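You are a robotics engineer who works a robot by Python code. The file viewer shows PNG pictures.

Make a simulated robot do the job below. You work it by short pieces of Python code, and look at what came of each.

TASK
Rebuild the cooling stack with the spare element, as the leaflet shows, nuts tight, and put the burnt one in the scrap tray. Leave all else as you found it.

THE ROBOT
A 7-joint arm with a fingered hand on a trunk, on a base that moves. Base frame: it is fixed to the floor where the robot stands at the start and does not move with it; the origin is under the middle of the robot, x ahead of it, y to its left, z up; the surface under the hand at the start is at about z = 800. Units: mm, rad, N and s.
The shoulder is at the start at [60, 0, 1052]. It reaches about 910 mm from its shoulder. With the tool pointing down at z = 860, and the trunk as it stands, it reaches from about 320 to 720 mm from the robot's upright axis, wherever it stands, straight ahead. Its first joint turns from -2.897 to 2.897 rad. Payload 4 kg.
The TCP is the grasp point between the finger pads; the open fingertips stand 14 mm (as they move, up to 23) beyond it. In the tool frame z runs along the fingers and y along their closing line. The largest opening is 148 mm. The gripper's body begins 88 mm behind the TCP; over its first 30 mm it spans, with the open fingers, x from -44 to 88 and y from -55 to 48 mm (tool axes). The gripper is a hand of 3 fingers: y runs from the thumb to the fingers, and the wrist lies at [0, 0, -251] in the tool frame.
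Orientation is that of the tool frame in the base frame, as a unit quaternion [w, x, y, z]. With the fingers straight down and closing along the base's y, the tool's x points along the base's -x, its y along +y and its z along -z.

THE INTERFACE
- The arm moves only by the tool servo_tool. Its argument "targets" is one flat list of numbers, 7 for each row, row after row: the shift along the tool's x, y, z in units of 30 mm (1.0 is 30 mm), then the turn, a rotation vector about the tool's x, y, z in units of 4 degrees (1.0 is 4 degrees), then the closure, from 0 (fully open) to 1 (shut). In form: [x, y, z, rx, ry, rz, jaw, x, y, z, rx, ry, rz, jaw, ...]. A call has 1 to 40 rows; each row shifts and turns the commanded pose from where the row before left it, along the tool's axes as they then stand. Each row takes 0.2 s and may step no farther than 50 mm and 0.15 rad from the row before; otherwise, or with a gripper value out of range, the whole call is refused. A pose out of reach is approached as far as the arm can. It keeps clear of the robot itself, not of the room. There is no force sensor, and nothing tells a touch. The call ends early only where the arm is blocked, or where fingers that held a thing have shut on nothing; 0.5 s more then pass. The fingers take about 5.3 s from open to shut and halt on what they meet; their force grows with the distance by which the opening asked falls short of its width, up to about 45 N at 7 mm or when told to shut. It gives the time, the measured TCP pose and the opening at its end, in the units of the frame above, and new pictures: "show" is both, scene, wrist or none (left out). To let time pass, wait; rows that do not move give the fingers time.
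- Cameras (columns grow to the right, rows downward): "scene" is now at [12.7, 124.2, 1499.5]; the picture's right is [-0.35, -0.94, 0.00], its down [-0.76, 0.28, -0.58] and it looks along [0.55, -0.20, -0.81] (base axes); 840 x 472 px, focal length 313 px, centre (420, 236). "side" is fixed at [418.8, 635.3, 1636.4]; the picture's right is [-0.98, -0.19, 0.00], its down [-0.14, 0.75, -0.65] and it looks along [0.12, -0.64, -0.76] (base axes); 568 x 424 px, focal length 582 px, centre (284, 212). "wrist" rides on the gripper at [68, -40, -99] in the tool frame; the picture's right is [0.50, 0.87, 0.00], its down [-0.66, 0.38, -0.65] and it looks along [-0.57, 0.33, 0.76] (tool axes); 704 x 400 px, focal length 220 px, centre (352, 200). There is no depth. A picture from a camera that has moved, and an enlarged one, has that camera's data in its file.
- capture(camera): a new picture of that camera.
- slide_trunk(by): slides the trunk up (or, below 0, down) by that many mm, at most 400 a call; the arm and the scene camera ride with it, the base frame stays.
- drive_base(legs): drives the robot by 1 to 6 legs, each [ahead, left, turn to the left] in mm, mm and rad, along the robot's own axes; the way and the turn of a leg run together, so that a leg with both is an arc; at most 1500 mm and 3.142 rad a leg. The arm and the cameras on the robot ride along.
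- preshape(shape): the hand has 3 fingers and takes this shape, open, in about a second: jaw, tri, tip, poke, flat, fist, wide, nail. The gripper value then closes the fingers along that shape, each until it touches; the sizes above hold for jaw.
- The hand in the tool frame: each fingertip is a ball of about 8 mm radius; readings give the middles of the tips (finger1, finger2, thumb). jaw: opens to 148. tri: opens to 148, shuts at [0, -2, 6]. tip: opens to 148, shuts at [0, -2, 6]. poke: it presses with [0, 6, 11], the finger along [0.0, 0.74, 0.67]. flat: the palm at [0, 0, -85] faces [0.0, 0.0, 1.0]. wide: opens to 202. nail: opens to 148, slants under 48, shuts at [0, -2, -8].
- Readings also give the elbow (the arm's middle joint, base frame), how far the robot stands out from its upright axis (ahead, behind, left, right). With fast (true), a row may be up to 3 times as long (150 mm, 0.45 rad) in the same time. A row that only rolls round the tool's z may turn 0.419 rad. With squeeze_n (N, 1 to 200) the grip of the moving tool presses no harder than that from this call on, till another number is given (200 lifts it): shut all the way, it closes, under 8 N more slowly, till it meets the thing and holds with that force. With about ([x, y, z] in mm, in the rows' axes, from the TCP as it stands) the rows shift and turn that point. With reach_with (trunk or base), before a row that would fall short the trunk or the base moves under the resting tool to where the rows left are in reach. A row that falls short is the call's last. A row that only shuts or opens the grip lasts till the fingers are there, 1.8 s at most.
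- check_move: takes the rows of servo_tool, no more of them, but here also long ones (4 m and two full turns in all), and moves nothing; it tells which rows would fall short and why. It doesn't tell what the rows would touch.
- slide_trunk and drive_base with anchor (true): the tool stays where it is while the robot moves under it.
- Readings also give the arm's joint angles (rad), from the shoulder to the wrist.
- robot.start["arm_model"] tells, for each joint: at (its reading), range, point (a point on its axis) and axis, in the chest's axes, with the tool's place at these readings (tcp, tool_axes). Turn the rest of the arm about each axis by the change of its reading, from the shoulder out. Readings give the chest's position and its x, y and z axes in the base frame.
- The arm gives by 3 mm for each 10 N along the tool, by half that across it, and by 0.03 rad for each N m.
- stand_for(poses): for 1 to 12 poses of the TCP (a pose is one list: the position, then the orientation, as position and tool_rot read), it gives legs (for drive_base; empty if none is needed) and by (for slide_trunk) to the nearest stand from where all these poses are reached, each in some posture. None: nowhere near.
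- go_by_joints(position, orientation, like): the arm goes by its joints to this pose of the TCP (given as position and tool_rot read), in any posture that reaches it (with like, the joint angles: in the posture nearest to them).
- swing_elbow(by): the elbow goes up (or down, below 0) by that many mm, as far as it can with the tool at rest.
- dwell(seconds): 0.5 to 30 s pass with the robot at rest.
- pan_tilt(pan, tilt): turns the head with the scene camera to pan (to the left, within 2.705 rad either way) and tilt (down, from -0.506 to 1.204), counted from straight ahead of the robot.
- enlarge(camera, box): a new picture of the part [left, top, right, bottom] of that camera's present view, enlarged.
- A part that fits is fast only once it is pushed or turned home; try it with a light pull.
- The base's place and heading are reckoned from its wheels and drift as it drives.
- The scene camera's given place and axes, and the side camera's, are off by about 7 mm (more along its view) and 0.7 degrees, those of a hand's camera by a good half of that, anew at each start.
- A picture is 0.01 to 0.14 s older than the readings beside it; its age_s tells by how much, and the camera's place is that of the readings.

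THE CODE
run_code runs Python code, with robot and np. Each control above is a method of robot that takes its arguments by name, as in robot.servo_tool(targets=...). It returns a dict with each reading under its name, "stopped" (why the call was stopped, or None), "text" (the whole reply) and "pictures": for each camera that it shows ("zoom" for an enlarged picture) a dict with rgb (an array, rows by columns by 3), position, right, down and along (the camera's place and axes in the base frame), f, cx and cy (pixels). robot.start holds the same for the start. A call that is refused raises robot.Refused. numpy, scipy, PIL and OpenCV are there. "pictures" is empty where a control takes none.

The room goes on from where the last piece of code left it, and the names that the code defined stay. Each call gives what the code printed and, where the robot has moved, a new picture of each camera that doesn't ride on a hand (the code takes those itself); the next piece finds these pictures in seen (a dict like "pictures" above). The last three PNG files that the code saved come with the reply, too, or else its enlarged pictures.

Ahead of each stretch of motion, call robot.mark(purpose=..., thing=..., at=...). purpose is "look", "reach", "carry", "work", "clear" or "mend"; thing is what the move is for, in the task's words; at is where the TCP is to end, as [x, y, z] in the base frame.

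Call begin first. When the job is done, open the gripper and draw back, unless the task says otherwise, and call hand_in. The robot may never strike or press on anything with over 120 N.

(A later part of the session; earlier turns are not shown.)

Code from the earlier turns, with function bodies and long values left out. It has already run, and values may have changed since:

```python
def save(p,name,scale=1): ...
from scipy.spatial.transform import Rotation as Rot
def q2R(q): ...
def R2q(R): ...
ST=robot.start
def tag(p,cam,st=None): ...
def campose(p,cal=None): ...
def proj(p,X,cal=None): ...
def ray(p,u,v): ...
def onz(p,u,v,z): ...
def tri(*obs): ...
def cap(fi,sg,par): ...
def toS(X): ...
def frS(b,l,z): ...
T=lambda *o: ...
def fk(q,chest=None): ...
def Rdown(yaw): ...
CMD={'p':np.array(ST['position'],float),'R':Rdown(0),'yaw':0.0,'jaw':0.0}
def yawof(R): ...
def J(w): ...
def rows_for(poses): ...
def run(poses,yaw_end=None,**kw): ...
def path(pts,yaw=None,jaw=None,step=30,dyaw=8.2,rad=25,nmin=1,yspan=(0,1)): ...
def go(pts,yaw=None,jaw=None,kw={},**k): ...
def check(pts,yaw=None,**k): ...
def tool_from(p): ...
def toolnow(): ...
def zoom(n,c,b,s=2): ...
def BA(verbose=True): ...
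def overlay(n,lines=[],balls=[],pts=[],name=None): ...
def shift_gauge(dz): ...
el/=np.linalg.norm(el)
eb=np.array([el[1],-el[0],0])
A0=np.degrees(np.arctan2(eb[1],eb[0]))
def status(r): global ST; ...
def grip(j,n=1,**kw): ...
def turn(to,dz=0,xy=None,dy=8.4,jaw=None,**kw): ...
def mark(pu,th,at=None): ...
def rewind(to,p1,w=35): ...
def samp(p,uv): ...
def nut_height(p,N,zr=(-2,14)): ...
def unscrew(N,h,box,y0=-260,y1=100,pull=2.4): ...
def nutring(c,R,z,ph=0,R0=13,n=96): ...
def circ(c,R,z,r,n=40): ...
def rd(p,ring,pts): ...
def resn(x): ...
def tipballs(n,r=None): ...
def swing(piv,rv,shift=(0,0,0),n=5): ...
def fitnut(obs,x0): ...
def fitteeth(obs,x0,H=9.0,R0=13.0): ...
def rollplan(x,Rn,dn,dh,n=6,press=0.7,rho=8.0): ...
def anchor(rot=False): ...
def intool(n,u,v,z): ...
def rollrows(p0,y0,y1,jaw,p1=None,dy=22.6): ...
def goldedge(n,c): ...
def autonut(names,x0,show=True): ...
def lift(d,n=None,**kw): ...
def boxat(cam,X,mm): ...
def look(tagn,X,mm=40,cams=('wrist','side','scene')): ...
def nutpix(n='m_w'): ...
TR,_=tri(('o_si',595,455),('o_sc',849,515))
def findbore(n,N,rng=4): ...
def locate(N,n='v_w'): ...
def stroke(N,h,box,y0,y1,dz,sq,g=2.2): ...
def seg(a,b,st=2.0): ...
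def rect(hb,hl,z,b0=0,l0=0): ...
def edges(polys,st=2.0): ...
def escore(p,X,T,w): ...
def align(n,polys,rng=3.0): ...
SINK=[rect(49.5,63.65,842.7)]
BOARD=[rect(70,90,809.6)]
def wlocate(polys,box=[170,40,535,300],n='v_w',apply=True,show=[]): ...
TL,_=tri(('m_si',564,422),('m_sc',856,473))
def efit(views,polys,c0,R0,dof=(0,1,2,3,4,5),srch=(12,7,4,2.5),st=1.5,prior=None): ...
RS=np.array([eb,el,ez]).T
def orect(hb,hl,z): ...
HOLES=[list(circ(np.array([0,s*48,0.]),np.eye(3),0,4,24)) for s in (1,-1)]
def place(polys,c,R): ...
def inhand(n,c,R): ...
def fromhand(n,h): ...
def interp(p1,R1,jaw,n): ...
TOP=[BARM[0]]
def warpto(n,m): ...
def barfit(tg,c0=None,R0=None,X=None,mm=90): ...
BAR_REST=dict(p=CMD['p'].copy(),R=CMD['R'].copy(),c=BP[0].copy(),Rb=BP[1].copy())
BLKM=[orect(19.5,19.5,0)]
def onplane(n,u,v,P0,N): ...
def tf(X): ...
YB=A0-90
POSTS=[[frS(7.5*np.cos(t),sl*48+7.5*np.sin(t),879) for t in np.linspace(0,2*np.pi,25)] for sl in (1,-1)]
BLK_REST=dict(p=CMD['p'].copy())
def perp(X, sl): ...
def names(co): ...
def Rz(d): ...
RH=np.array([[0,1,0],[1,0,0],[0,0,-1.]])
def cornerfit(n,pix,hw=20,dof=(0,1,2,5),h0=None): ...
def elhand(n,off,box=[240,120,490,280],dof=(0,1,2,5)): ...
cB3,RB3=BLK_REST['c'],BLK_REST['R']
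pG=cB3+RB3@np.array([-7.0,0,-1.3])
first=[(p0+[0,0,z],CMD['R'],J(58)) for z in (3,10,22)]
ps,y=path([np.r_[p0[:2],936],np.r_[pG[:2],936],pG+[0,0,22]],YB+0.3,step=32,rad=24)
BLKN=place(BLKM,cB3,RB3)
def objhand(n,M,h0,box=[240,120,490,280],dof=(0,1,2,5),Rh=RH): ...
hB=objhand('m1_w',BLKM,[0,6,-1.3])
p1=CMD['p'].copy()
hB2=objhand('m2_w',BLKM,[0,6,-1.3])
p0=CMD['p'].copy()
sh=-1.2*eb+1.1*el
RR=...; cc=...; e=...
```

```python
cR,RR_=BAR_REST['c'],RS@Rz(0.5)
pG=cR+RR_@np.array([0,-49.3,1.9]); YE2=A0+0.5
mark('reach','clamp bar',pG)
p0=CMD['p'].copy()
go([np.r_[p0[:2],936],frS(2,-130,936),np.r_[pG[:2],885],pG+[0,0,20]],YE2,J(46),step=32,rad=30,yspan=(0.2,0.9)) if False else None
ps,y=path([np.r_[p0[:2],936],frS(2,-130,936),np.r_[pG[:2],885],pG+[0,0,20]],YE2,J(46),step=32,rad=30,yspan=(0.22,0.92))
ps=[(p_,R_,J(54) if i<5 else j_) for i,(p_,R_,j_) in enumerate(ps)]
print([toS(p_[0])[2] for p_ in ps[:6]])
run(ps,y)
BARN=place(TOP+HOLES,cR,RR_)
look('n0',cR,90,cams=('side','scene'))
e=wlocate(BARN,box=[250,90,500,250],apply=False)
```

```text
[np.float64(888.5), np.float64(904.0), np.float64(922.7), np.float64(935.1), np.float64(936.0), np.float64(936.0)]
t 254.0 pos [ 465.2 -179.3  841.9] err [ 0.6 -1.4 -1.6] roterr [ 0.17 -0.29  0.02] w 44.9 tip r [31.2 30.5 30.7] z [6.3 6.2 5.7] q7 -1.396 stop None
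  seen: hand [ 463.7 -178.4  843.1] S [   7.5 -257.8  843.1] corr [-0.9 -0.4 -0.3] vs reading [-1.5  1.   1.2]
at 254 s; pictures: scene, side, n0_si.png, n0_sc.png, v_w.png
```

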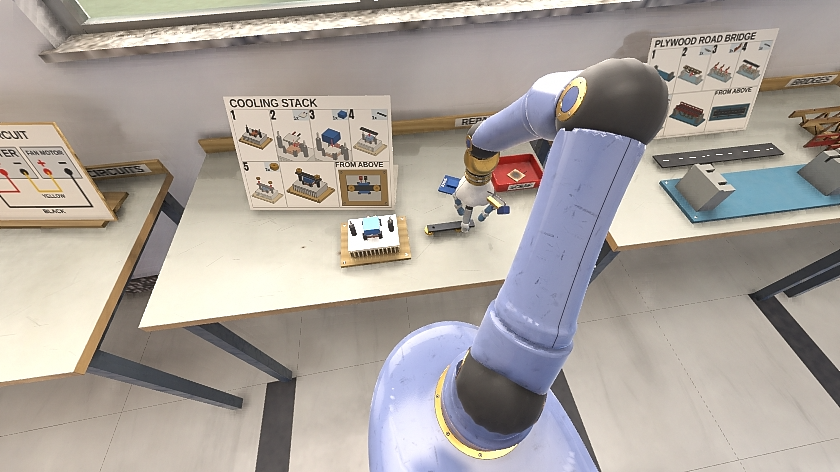

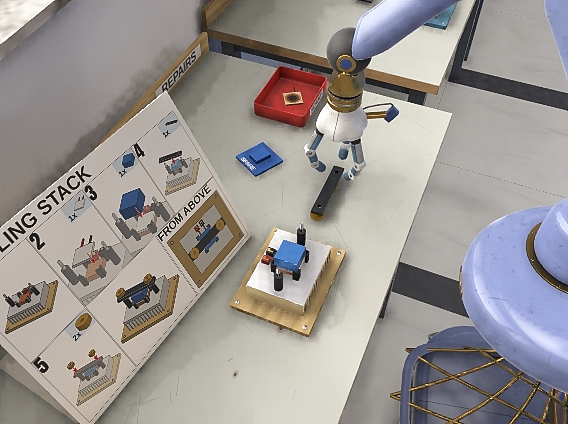

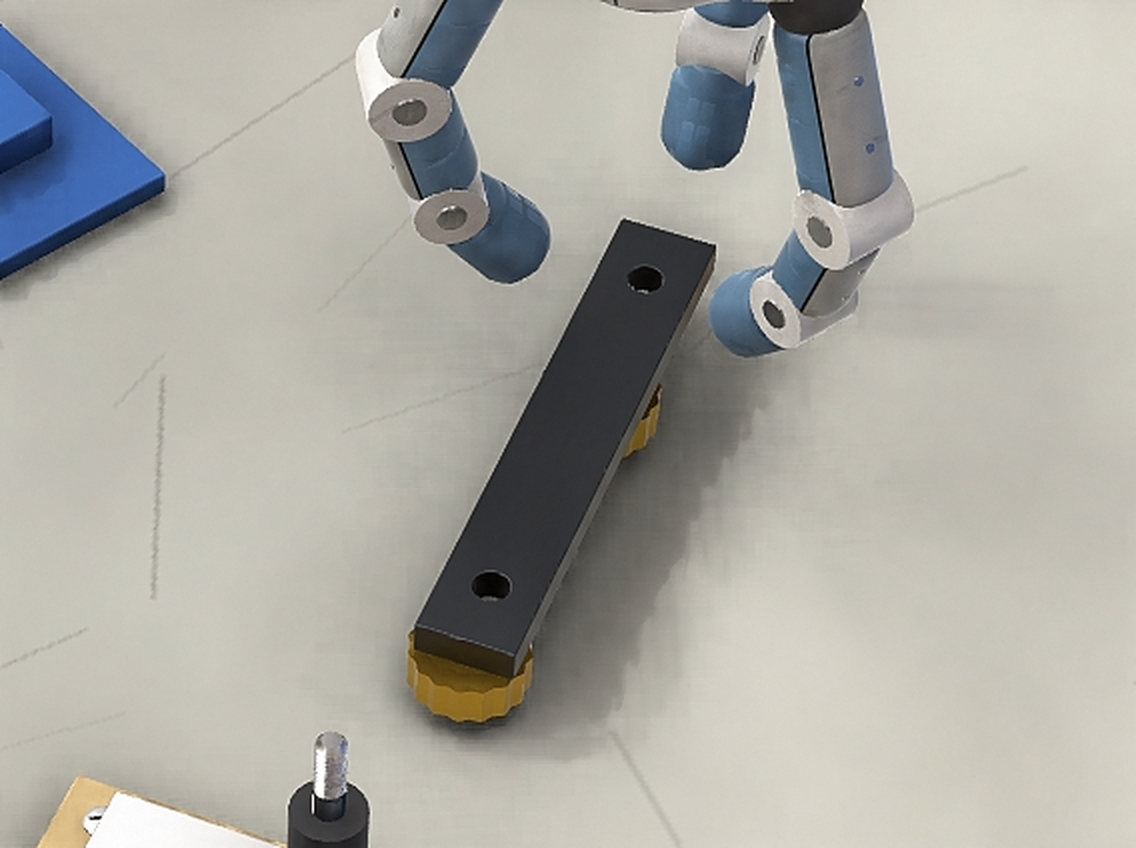

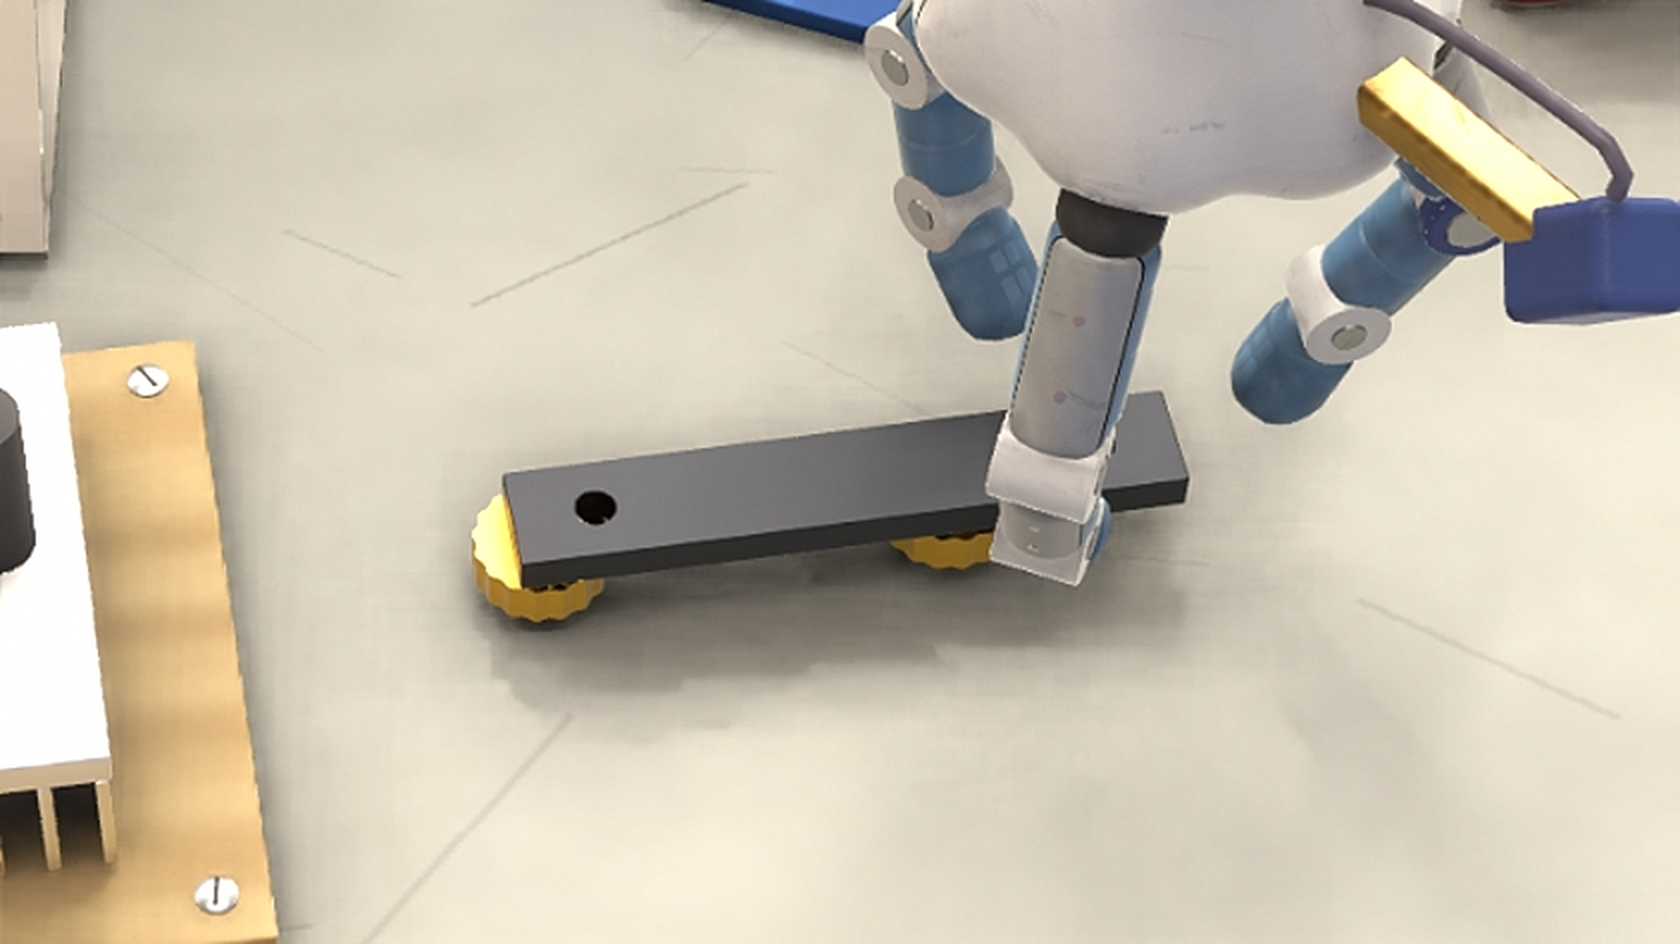

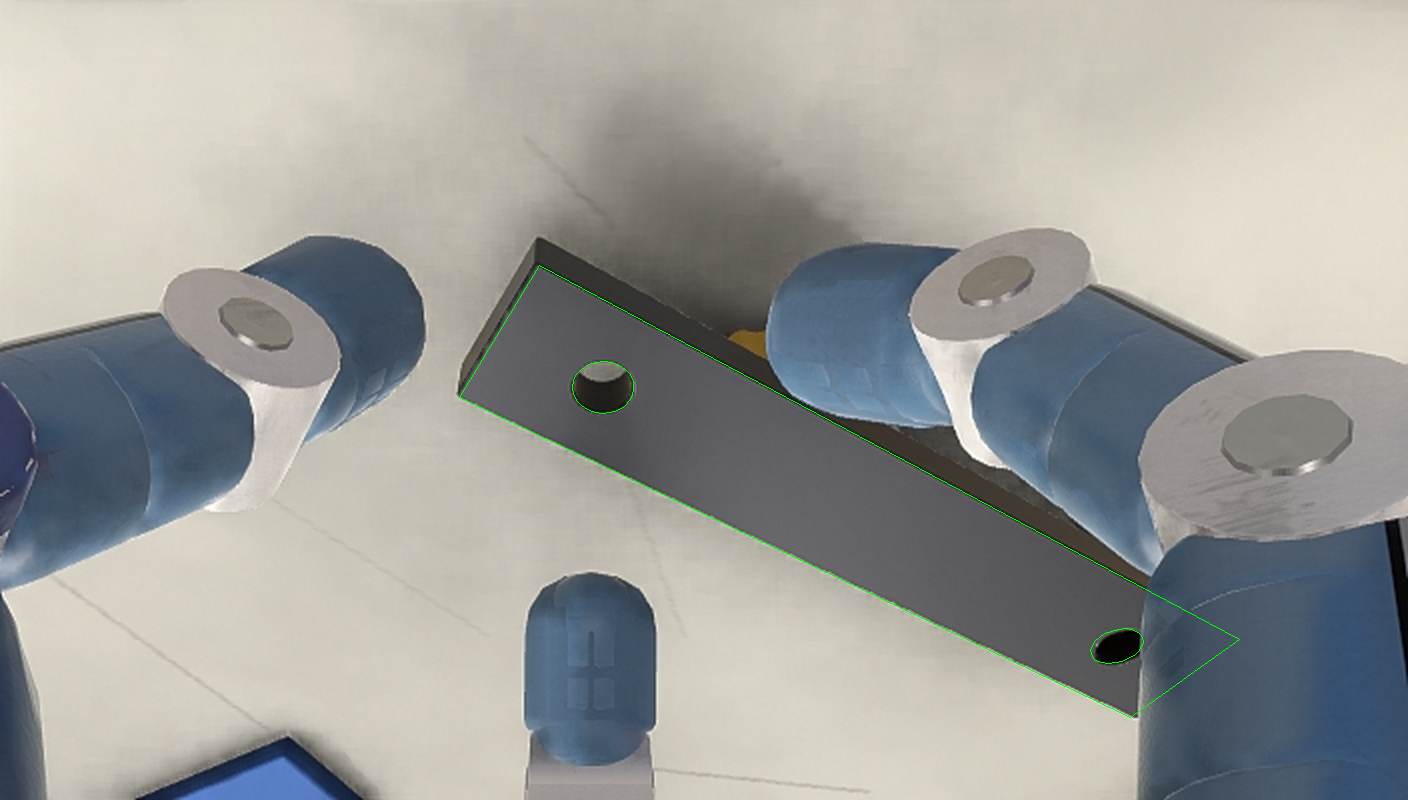

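```python
CMD['p']=CMD['p']+e
go([pG],step=9)
e=wlocate(BARN,box=[250,90,500,250],apply=False)
grip(J(16),1,squeeze_n=12); print(ST['fingertips'])
c,R=barfit('n1',cR,RR_,X=cR)
mark('carry','clamp bar',frS(0,-49.5,889.7))
p1=CMD['p'].copy(); run([(p1+[0,0,z],CMD['R'],CMD['jaw']) for z in (1,3,6,10)])
c,R=barfit('n2',c+[0,0,9],R,X=cR)
```

```text
t 255.0 pos [ 466.6 -177.8  822.3] err [ 2.   0.1 -1.2] roterr [ 0.13 -0.23 -0.15] w 44.9 tip r [31.2 30.5 30.7] z [6.3 6.2 5.7] q7 -1.37 stop None
  seen: hand [ 463.8 -177.7  825.1] S [   7.4 -257.1  825.1] corr [-0.8  0.2  1.6] vs reading [-2.8  0.1  2.8]
t 256.3 pos [ 466.6 -178.1  822.3] err [ 2.  -0.1 -1.1] roterr [ 0.12 -0.25 -0.16] w 22.6 tip r [17.9 17.6 12.7] z [5.2 4.3 3.3] q7 -1.37 stop None
[[17.0, 5.6, 5.2], [-16.7, 5.7, 4.3], [0.4, -12.7, 3.3]]
  fit S [   8.4 -206.5  823.6] base [ 475.9 -128.5  823.6] rot(b,l,z) [-1.7  1.1  1. ] inl 319 / 348
  in cmd hand [-0.6 50.7 -0.2] [-1.7  1.2  0.5] end [ -1.1 -12.9  -2. ] fing [-0.9 13.7 -1.3]
t 257.6 pos [ 465.7 -179.3  832.6] err [ 1.  -1.3 -0.9] roterr [ 0.07 -0.18 -0.01] w 22.6 tip r [17.4 17.  12.6] z [4.1 4.8 2.4] q7 -1.382 stop None
  fit S [   8.6 -206.9  829.2] base [ 476.  -129.   829.2] rot(b,l,z) [-6.2  1.1  0.1] inl 318 / 343
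  in cmd hand [-0.8 50.3  4.2] [-6.2  1.1 -0.4] end [ -0.4 -13.   -2.6] fing [-0.6 13.5  0.2]
at 258 s; pictures: scene, side, n2_w.png, n2_si.png, n2_sc.png
```

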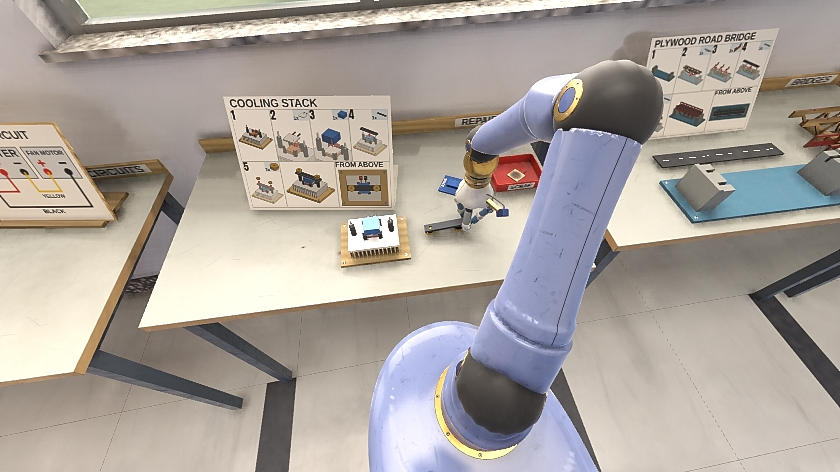

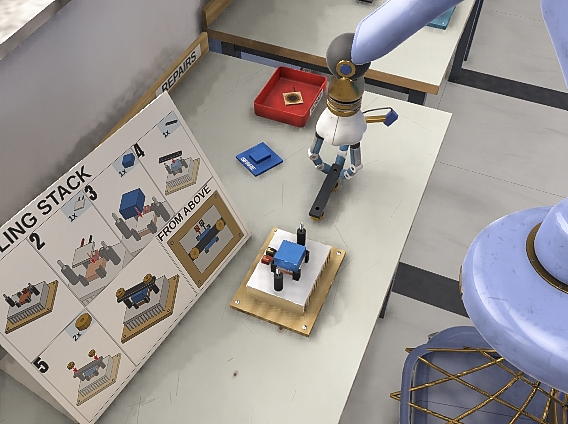

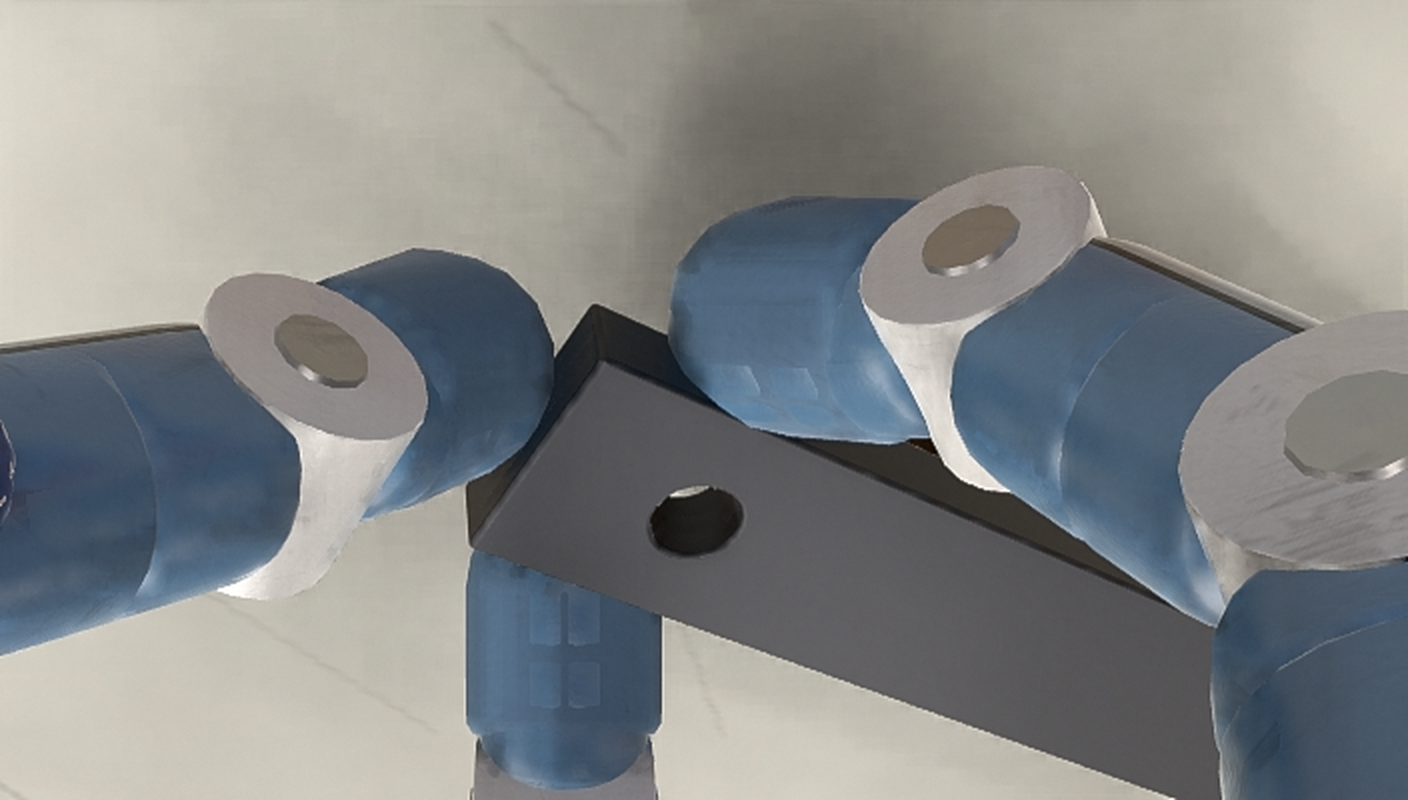

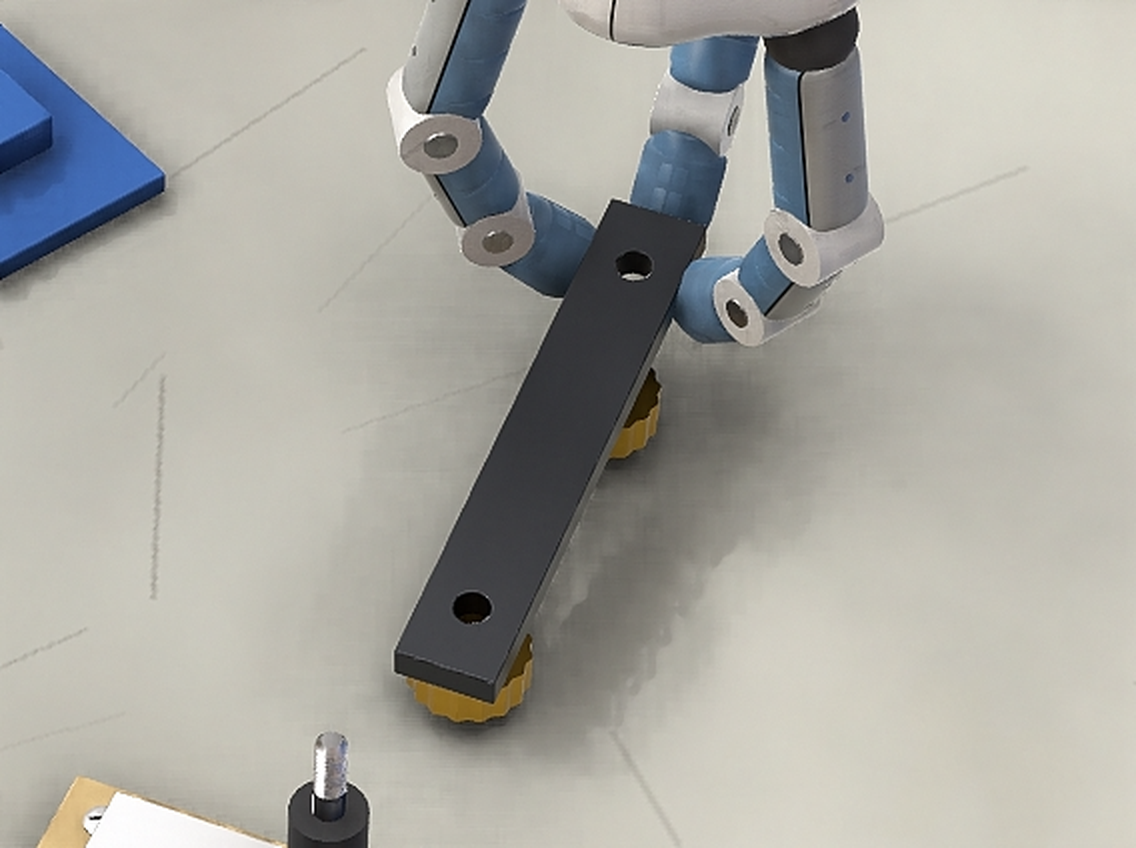

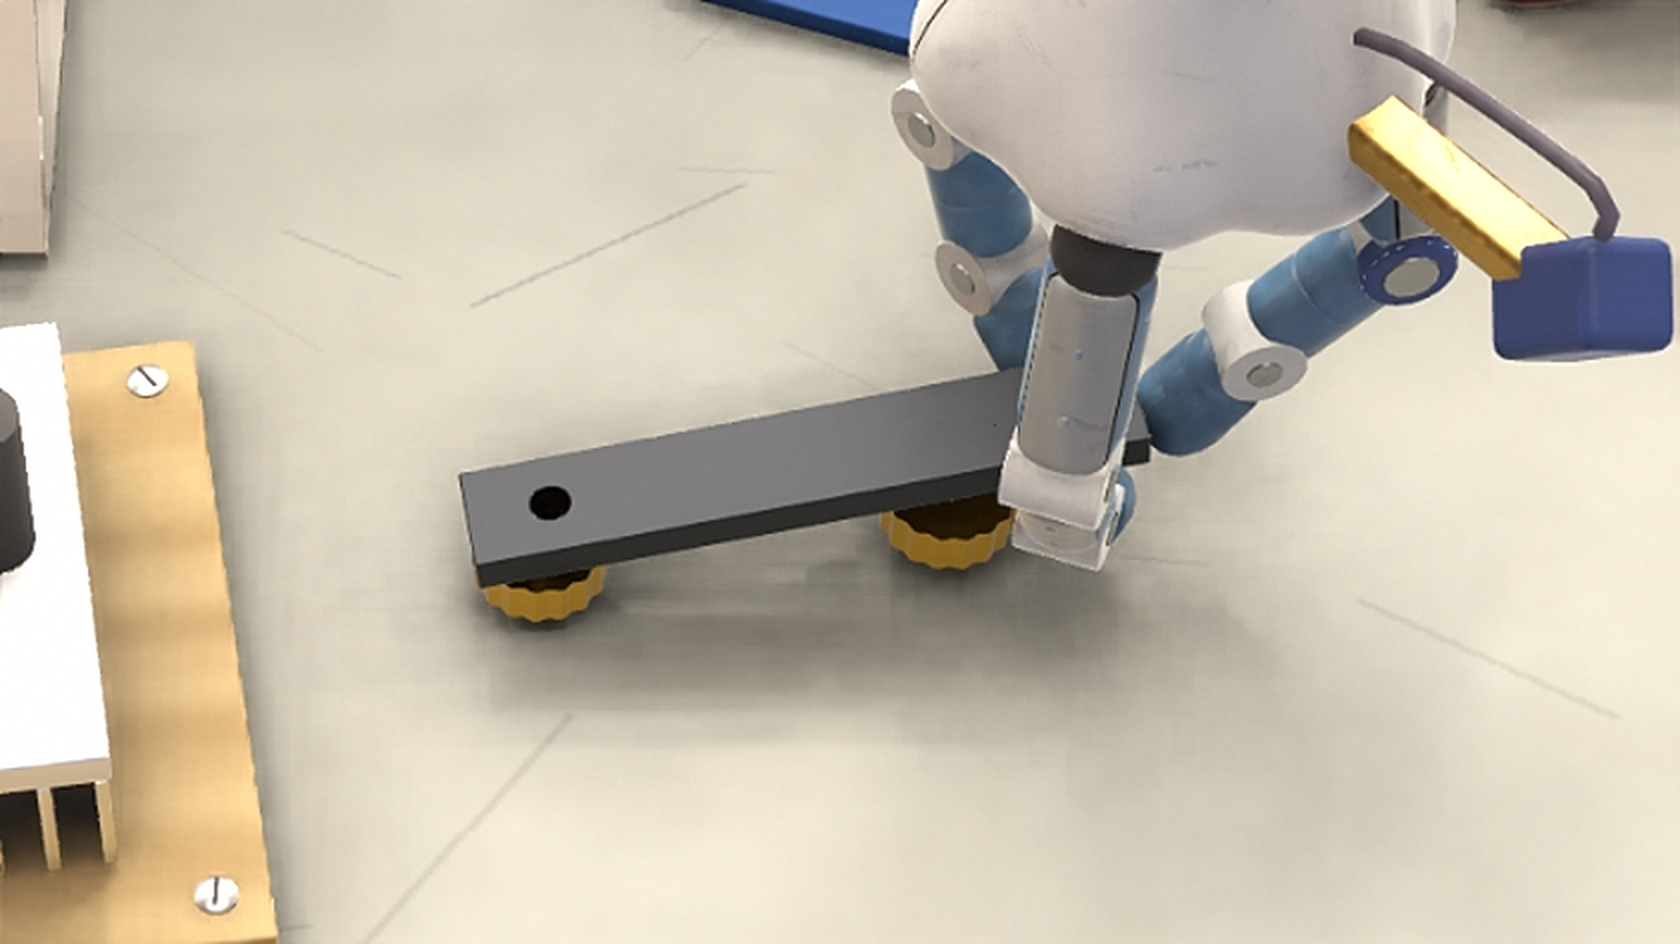

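```python
mark('mend','clamp bar',p1-[0,0,1.5])
run([(p1+[0,0,z],CMD['R'],CMD['jaw']) for z in (6,2,-0.5,-1.5)])
grip(J(46),1)
c,R=barfit('n3',cR+7*el,RR_,X=cR)
overlay('n3_sc',lines=place(TOP+HOLES,c,R),pts=[np.array(TR),np.array(TL)])
```

```text
t 258.8 pos [ 466.5 -178.4  821.9] err [ 1.9 -0.4  0. ] roterr [ 0.26 -0.24 -0.11] w 22.6 tip r [17.2 18.  12.6] z [5.3 4.3 2.4] q7 -1.37 stop None
t 260.3 pos [ 466.5 -178.4  822. ] err [ 1.9 -0.4  0.1] roterr [ 0.23 -0.25 -0.1 ] w 46.4 tip r [31.4 31.1 31.1] z [5.5 5.6 5.8] q7 -1.37 stop None
  fit S [   9.9 -199.3  821.5] base [ 478.9 -121.8  821.5] rot(b,l,z) [-0.   1.4 -1. ] inl 445 / 516
  in cmd hand [-2.2 57.9  0.4] [-0.   1.4 -1.5] end [-0.4 -5.7  0.3] fing [-1.2 20.9  0.4]
at 260 s; pictures: scene, side, n3_w.png, n3_si.png, n3_sc.png
```

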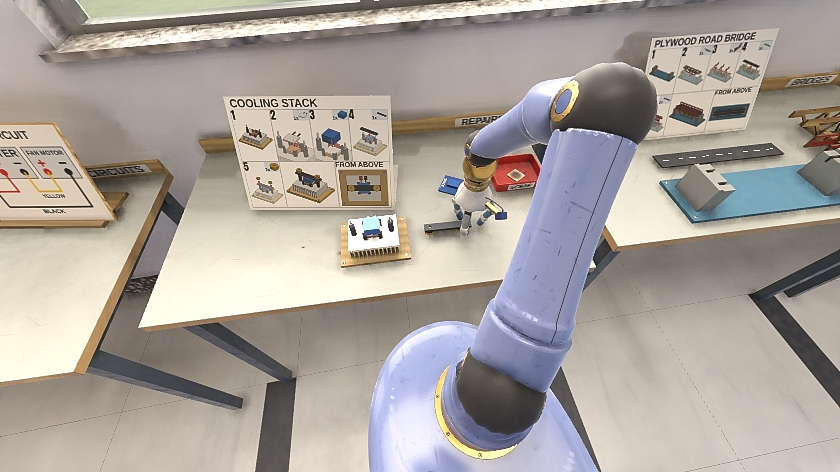

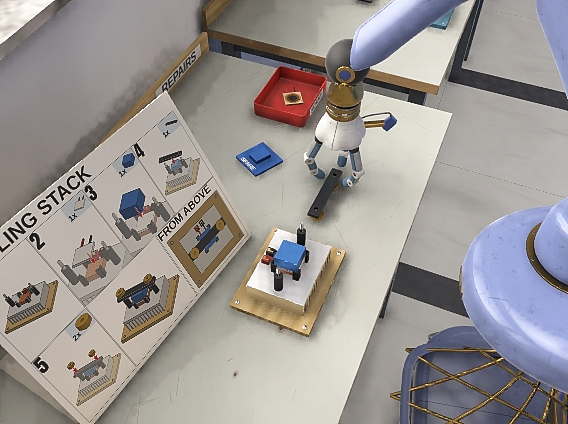

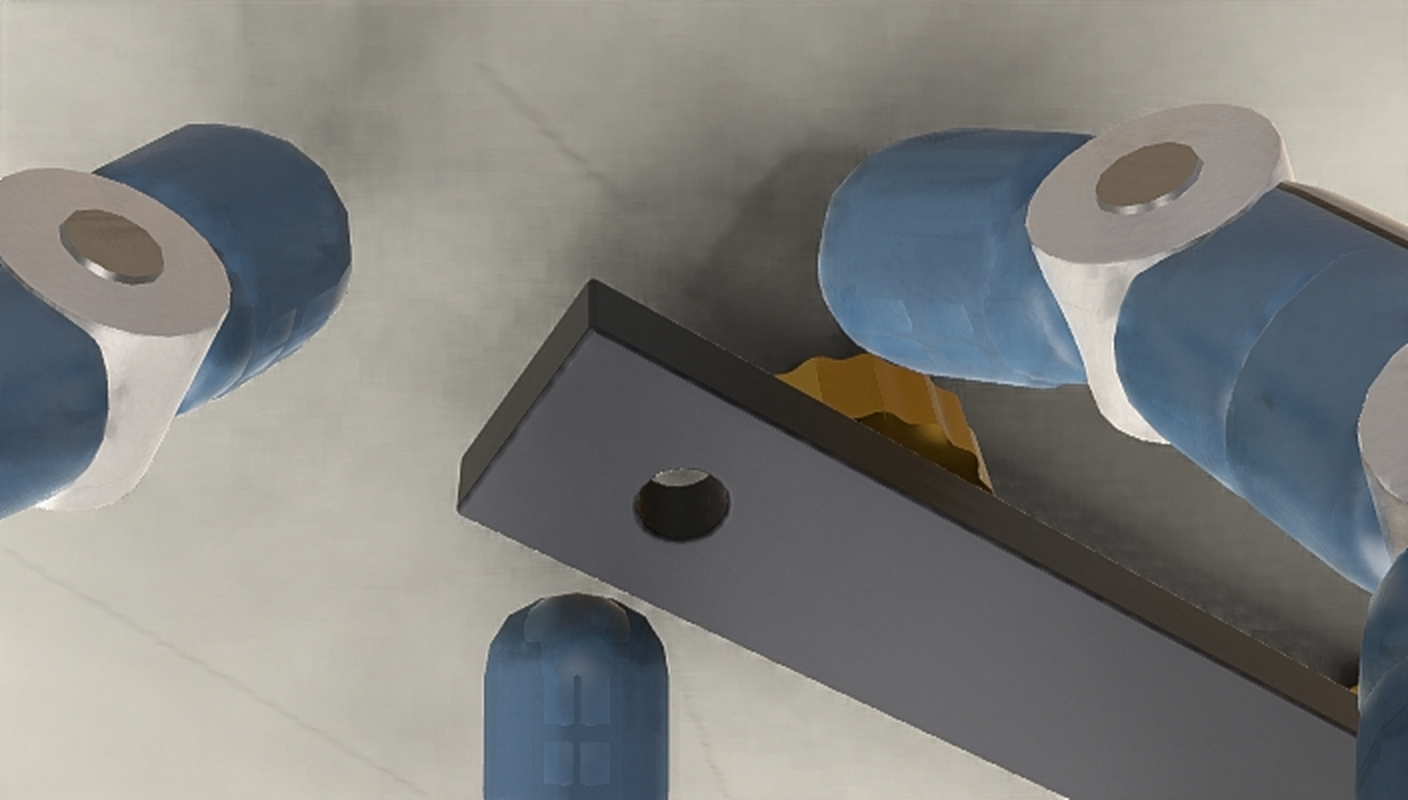

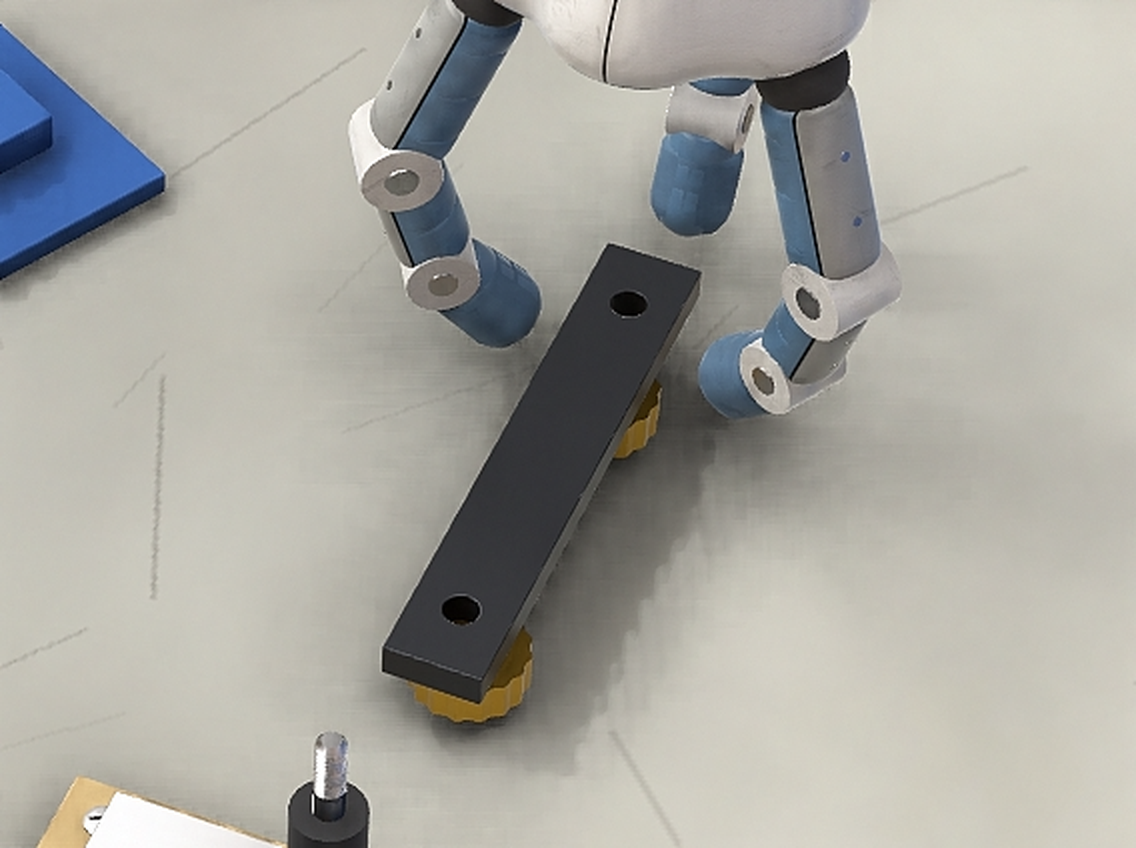

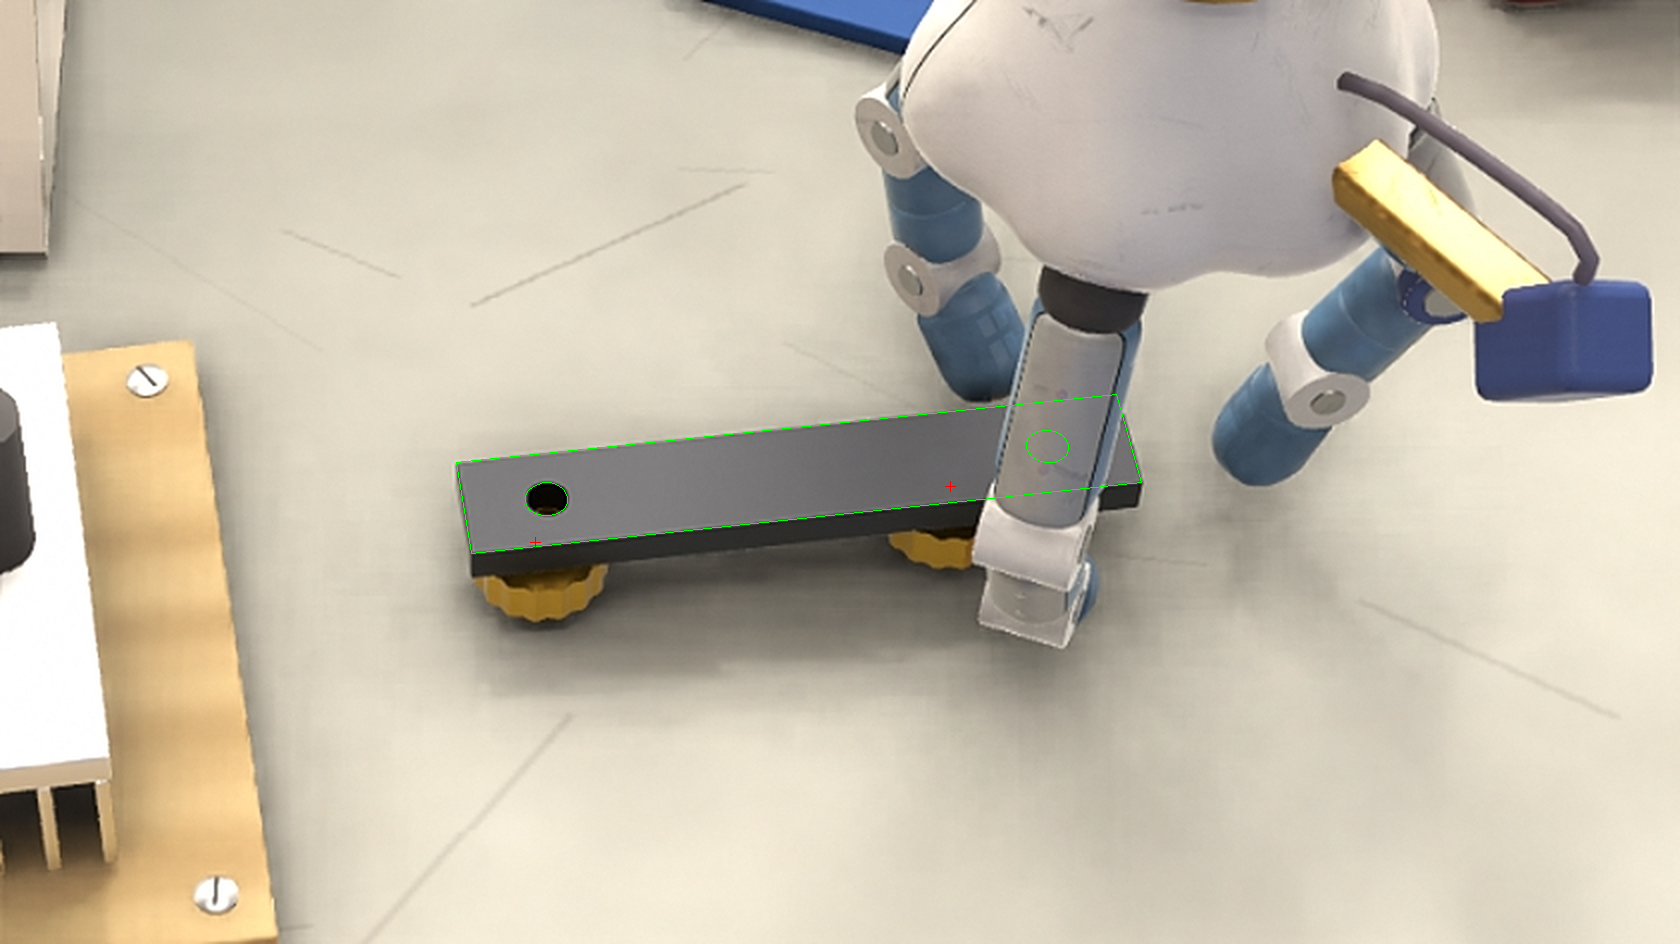

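```python
cR=c.copy(); RR_=RS@Rz(-1.0); YM=A0-1.0-90
pG=cR+RR_@np.array([6.2,4.0,2.0])
mark('mend','clamp bar',pG)
p0=CMD['p'].copy()
up=[(p0+[0,0,z],CMD['R'],J(46)) for z in (6,16)]
CMD['p']=up[-1][0]; ps,y=path([p0+[0,0,27],pG+[0,0,25],pG+[0,0,17]],YM,J(46),step=20,rad=10); CMD['p']=p0
run(up+ps,y)
BARN=place(TOP+HOLES,cR,RR_)
look('n4',cR,90,cams=('side','scene'))
e=wlocate(BARN,box=[200,40,520,280],apply=False)
```

```text
t 263.5 pos [ 487.9 -118.3  838.9] err [ 2.   1.1 -1.7] roterr [-0.07 -0.2   0.13] w 45.9 tip r [31.4 31.1 31.1] z [5.5 5.6 5.8] q7 0.094 stop None
  seen: hand [ 486.9 -119.7  839.7] S [  17.3 -195.4  839.7] corr [ 1.  -0.3 -0.8] vs reading [-0.9 -1.4  0.9]
at 264 s; pictures: scene, side, n4_si.png, n4_sc.png, v_w.png
```

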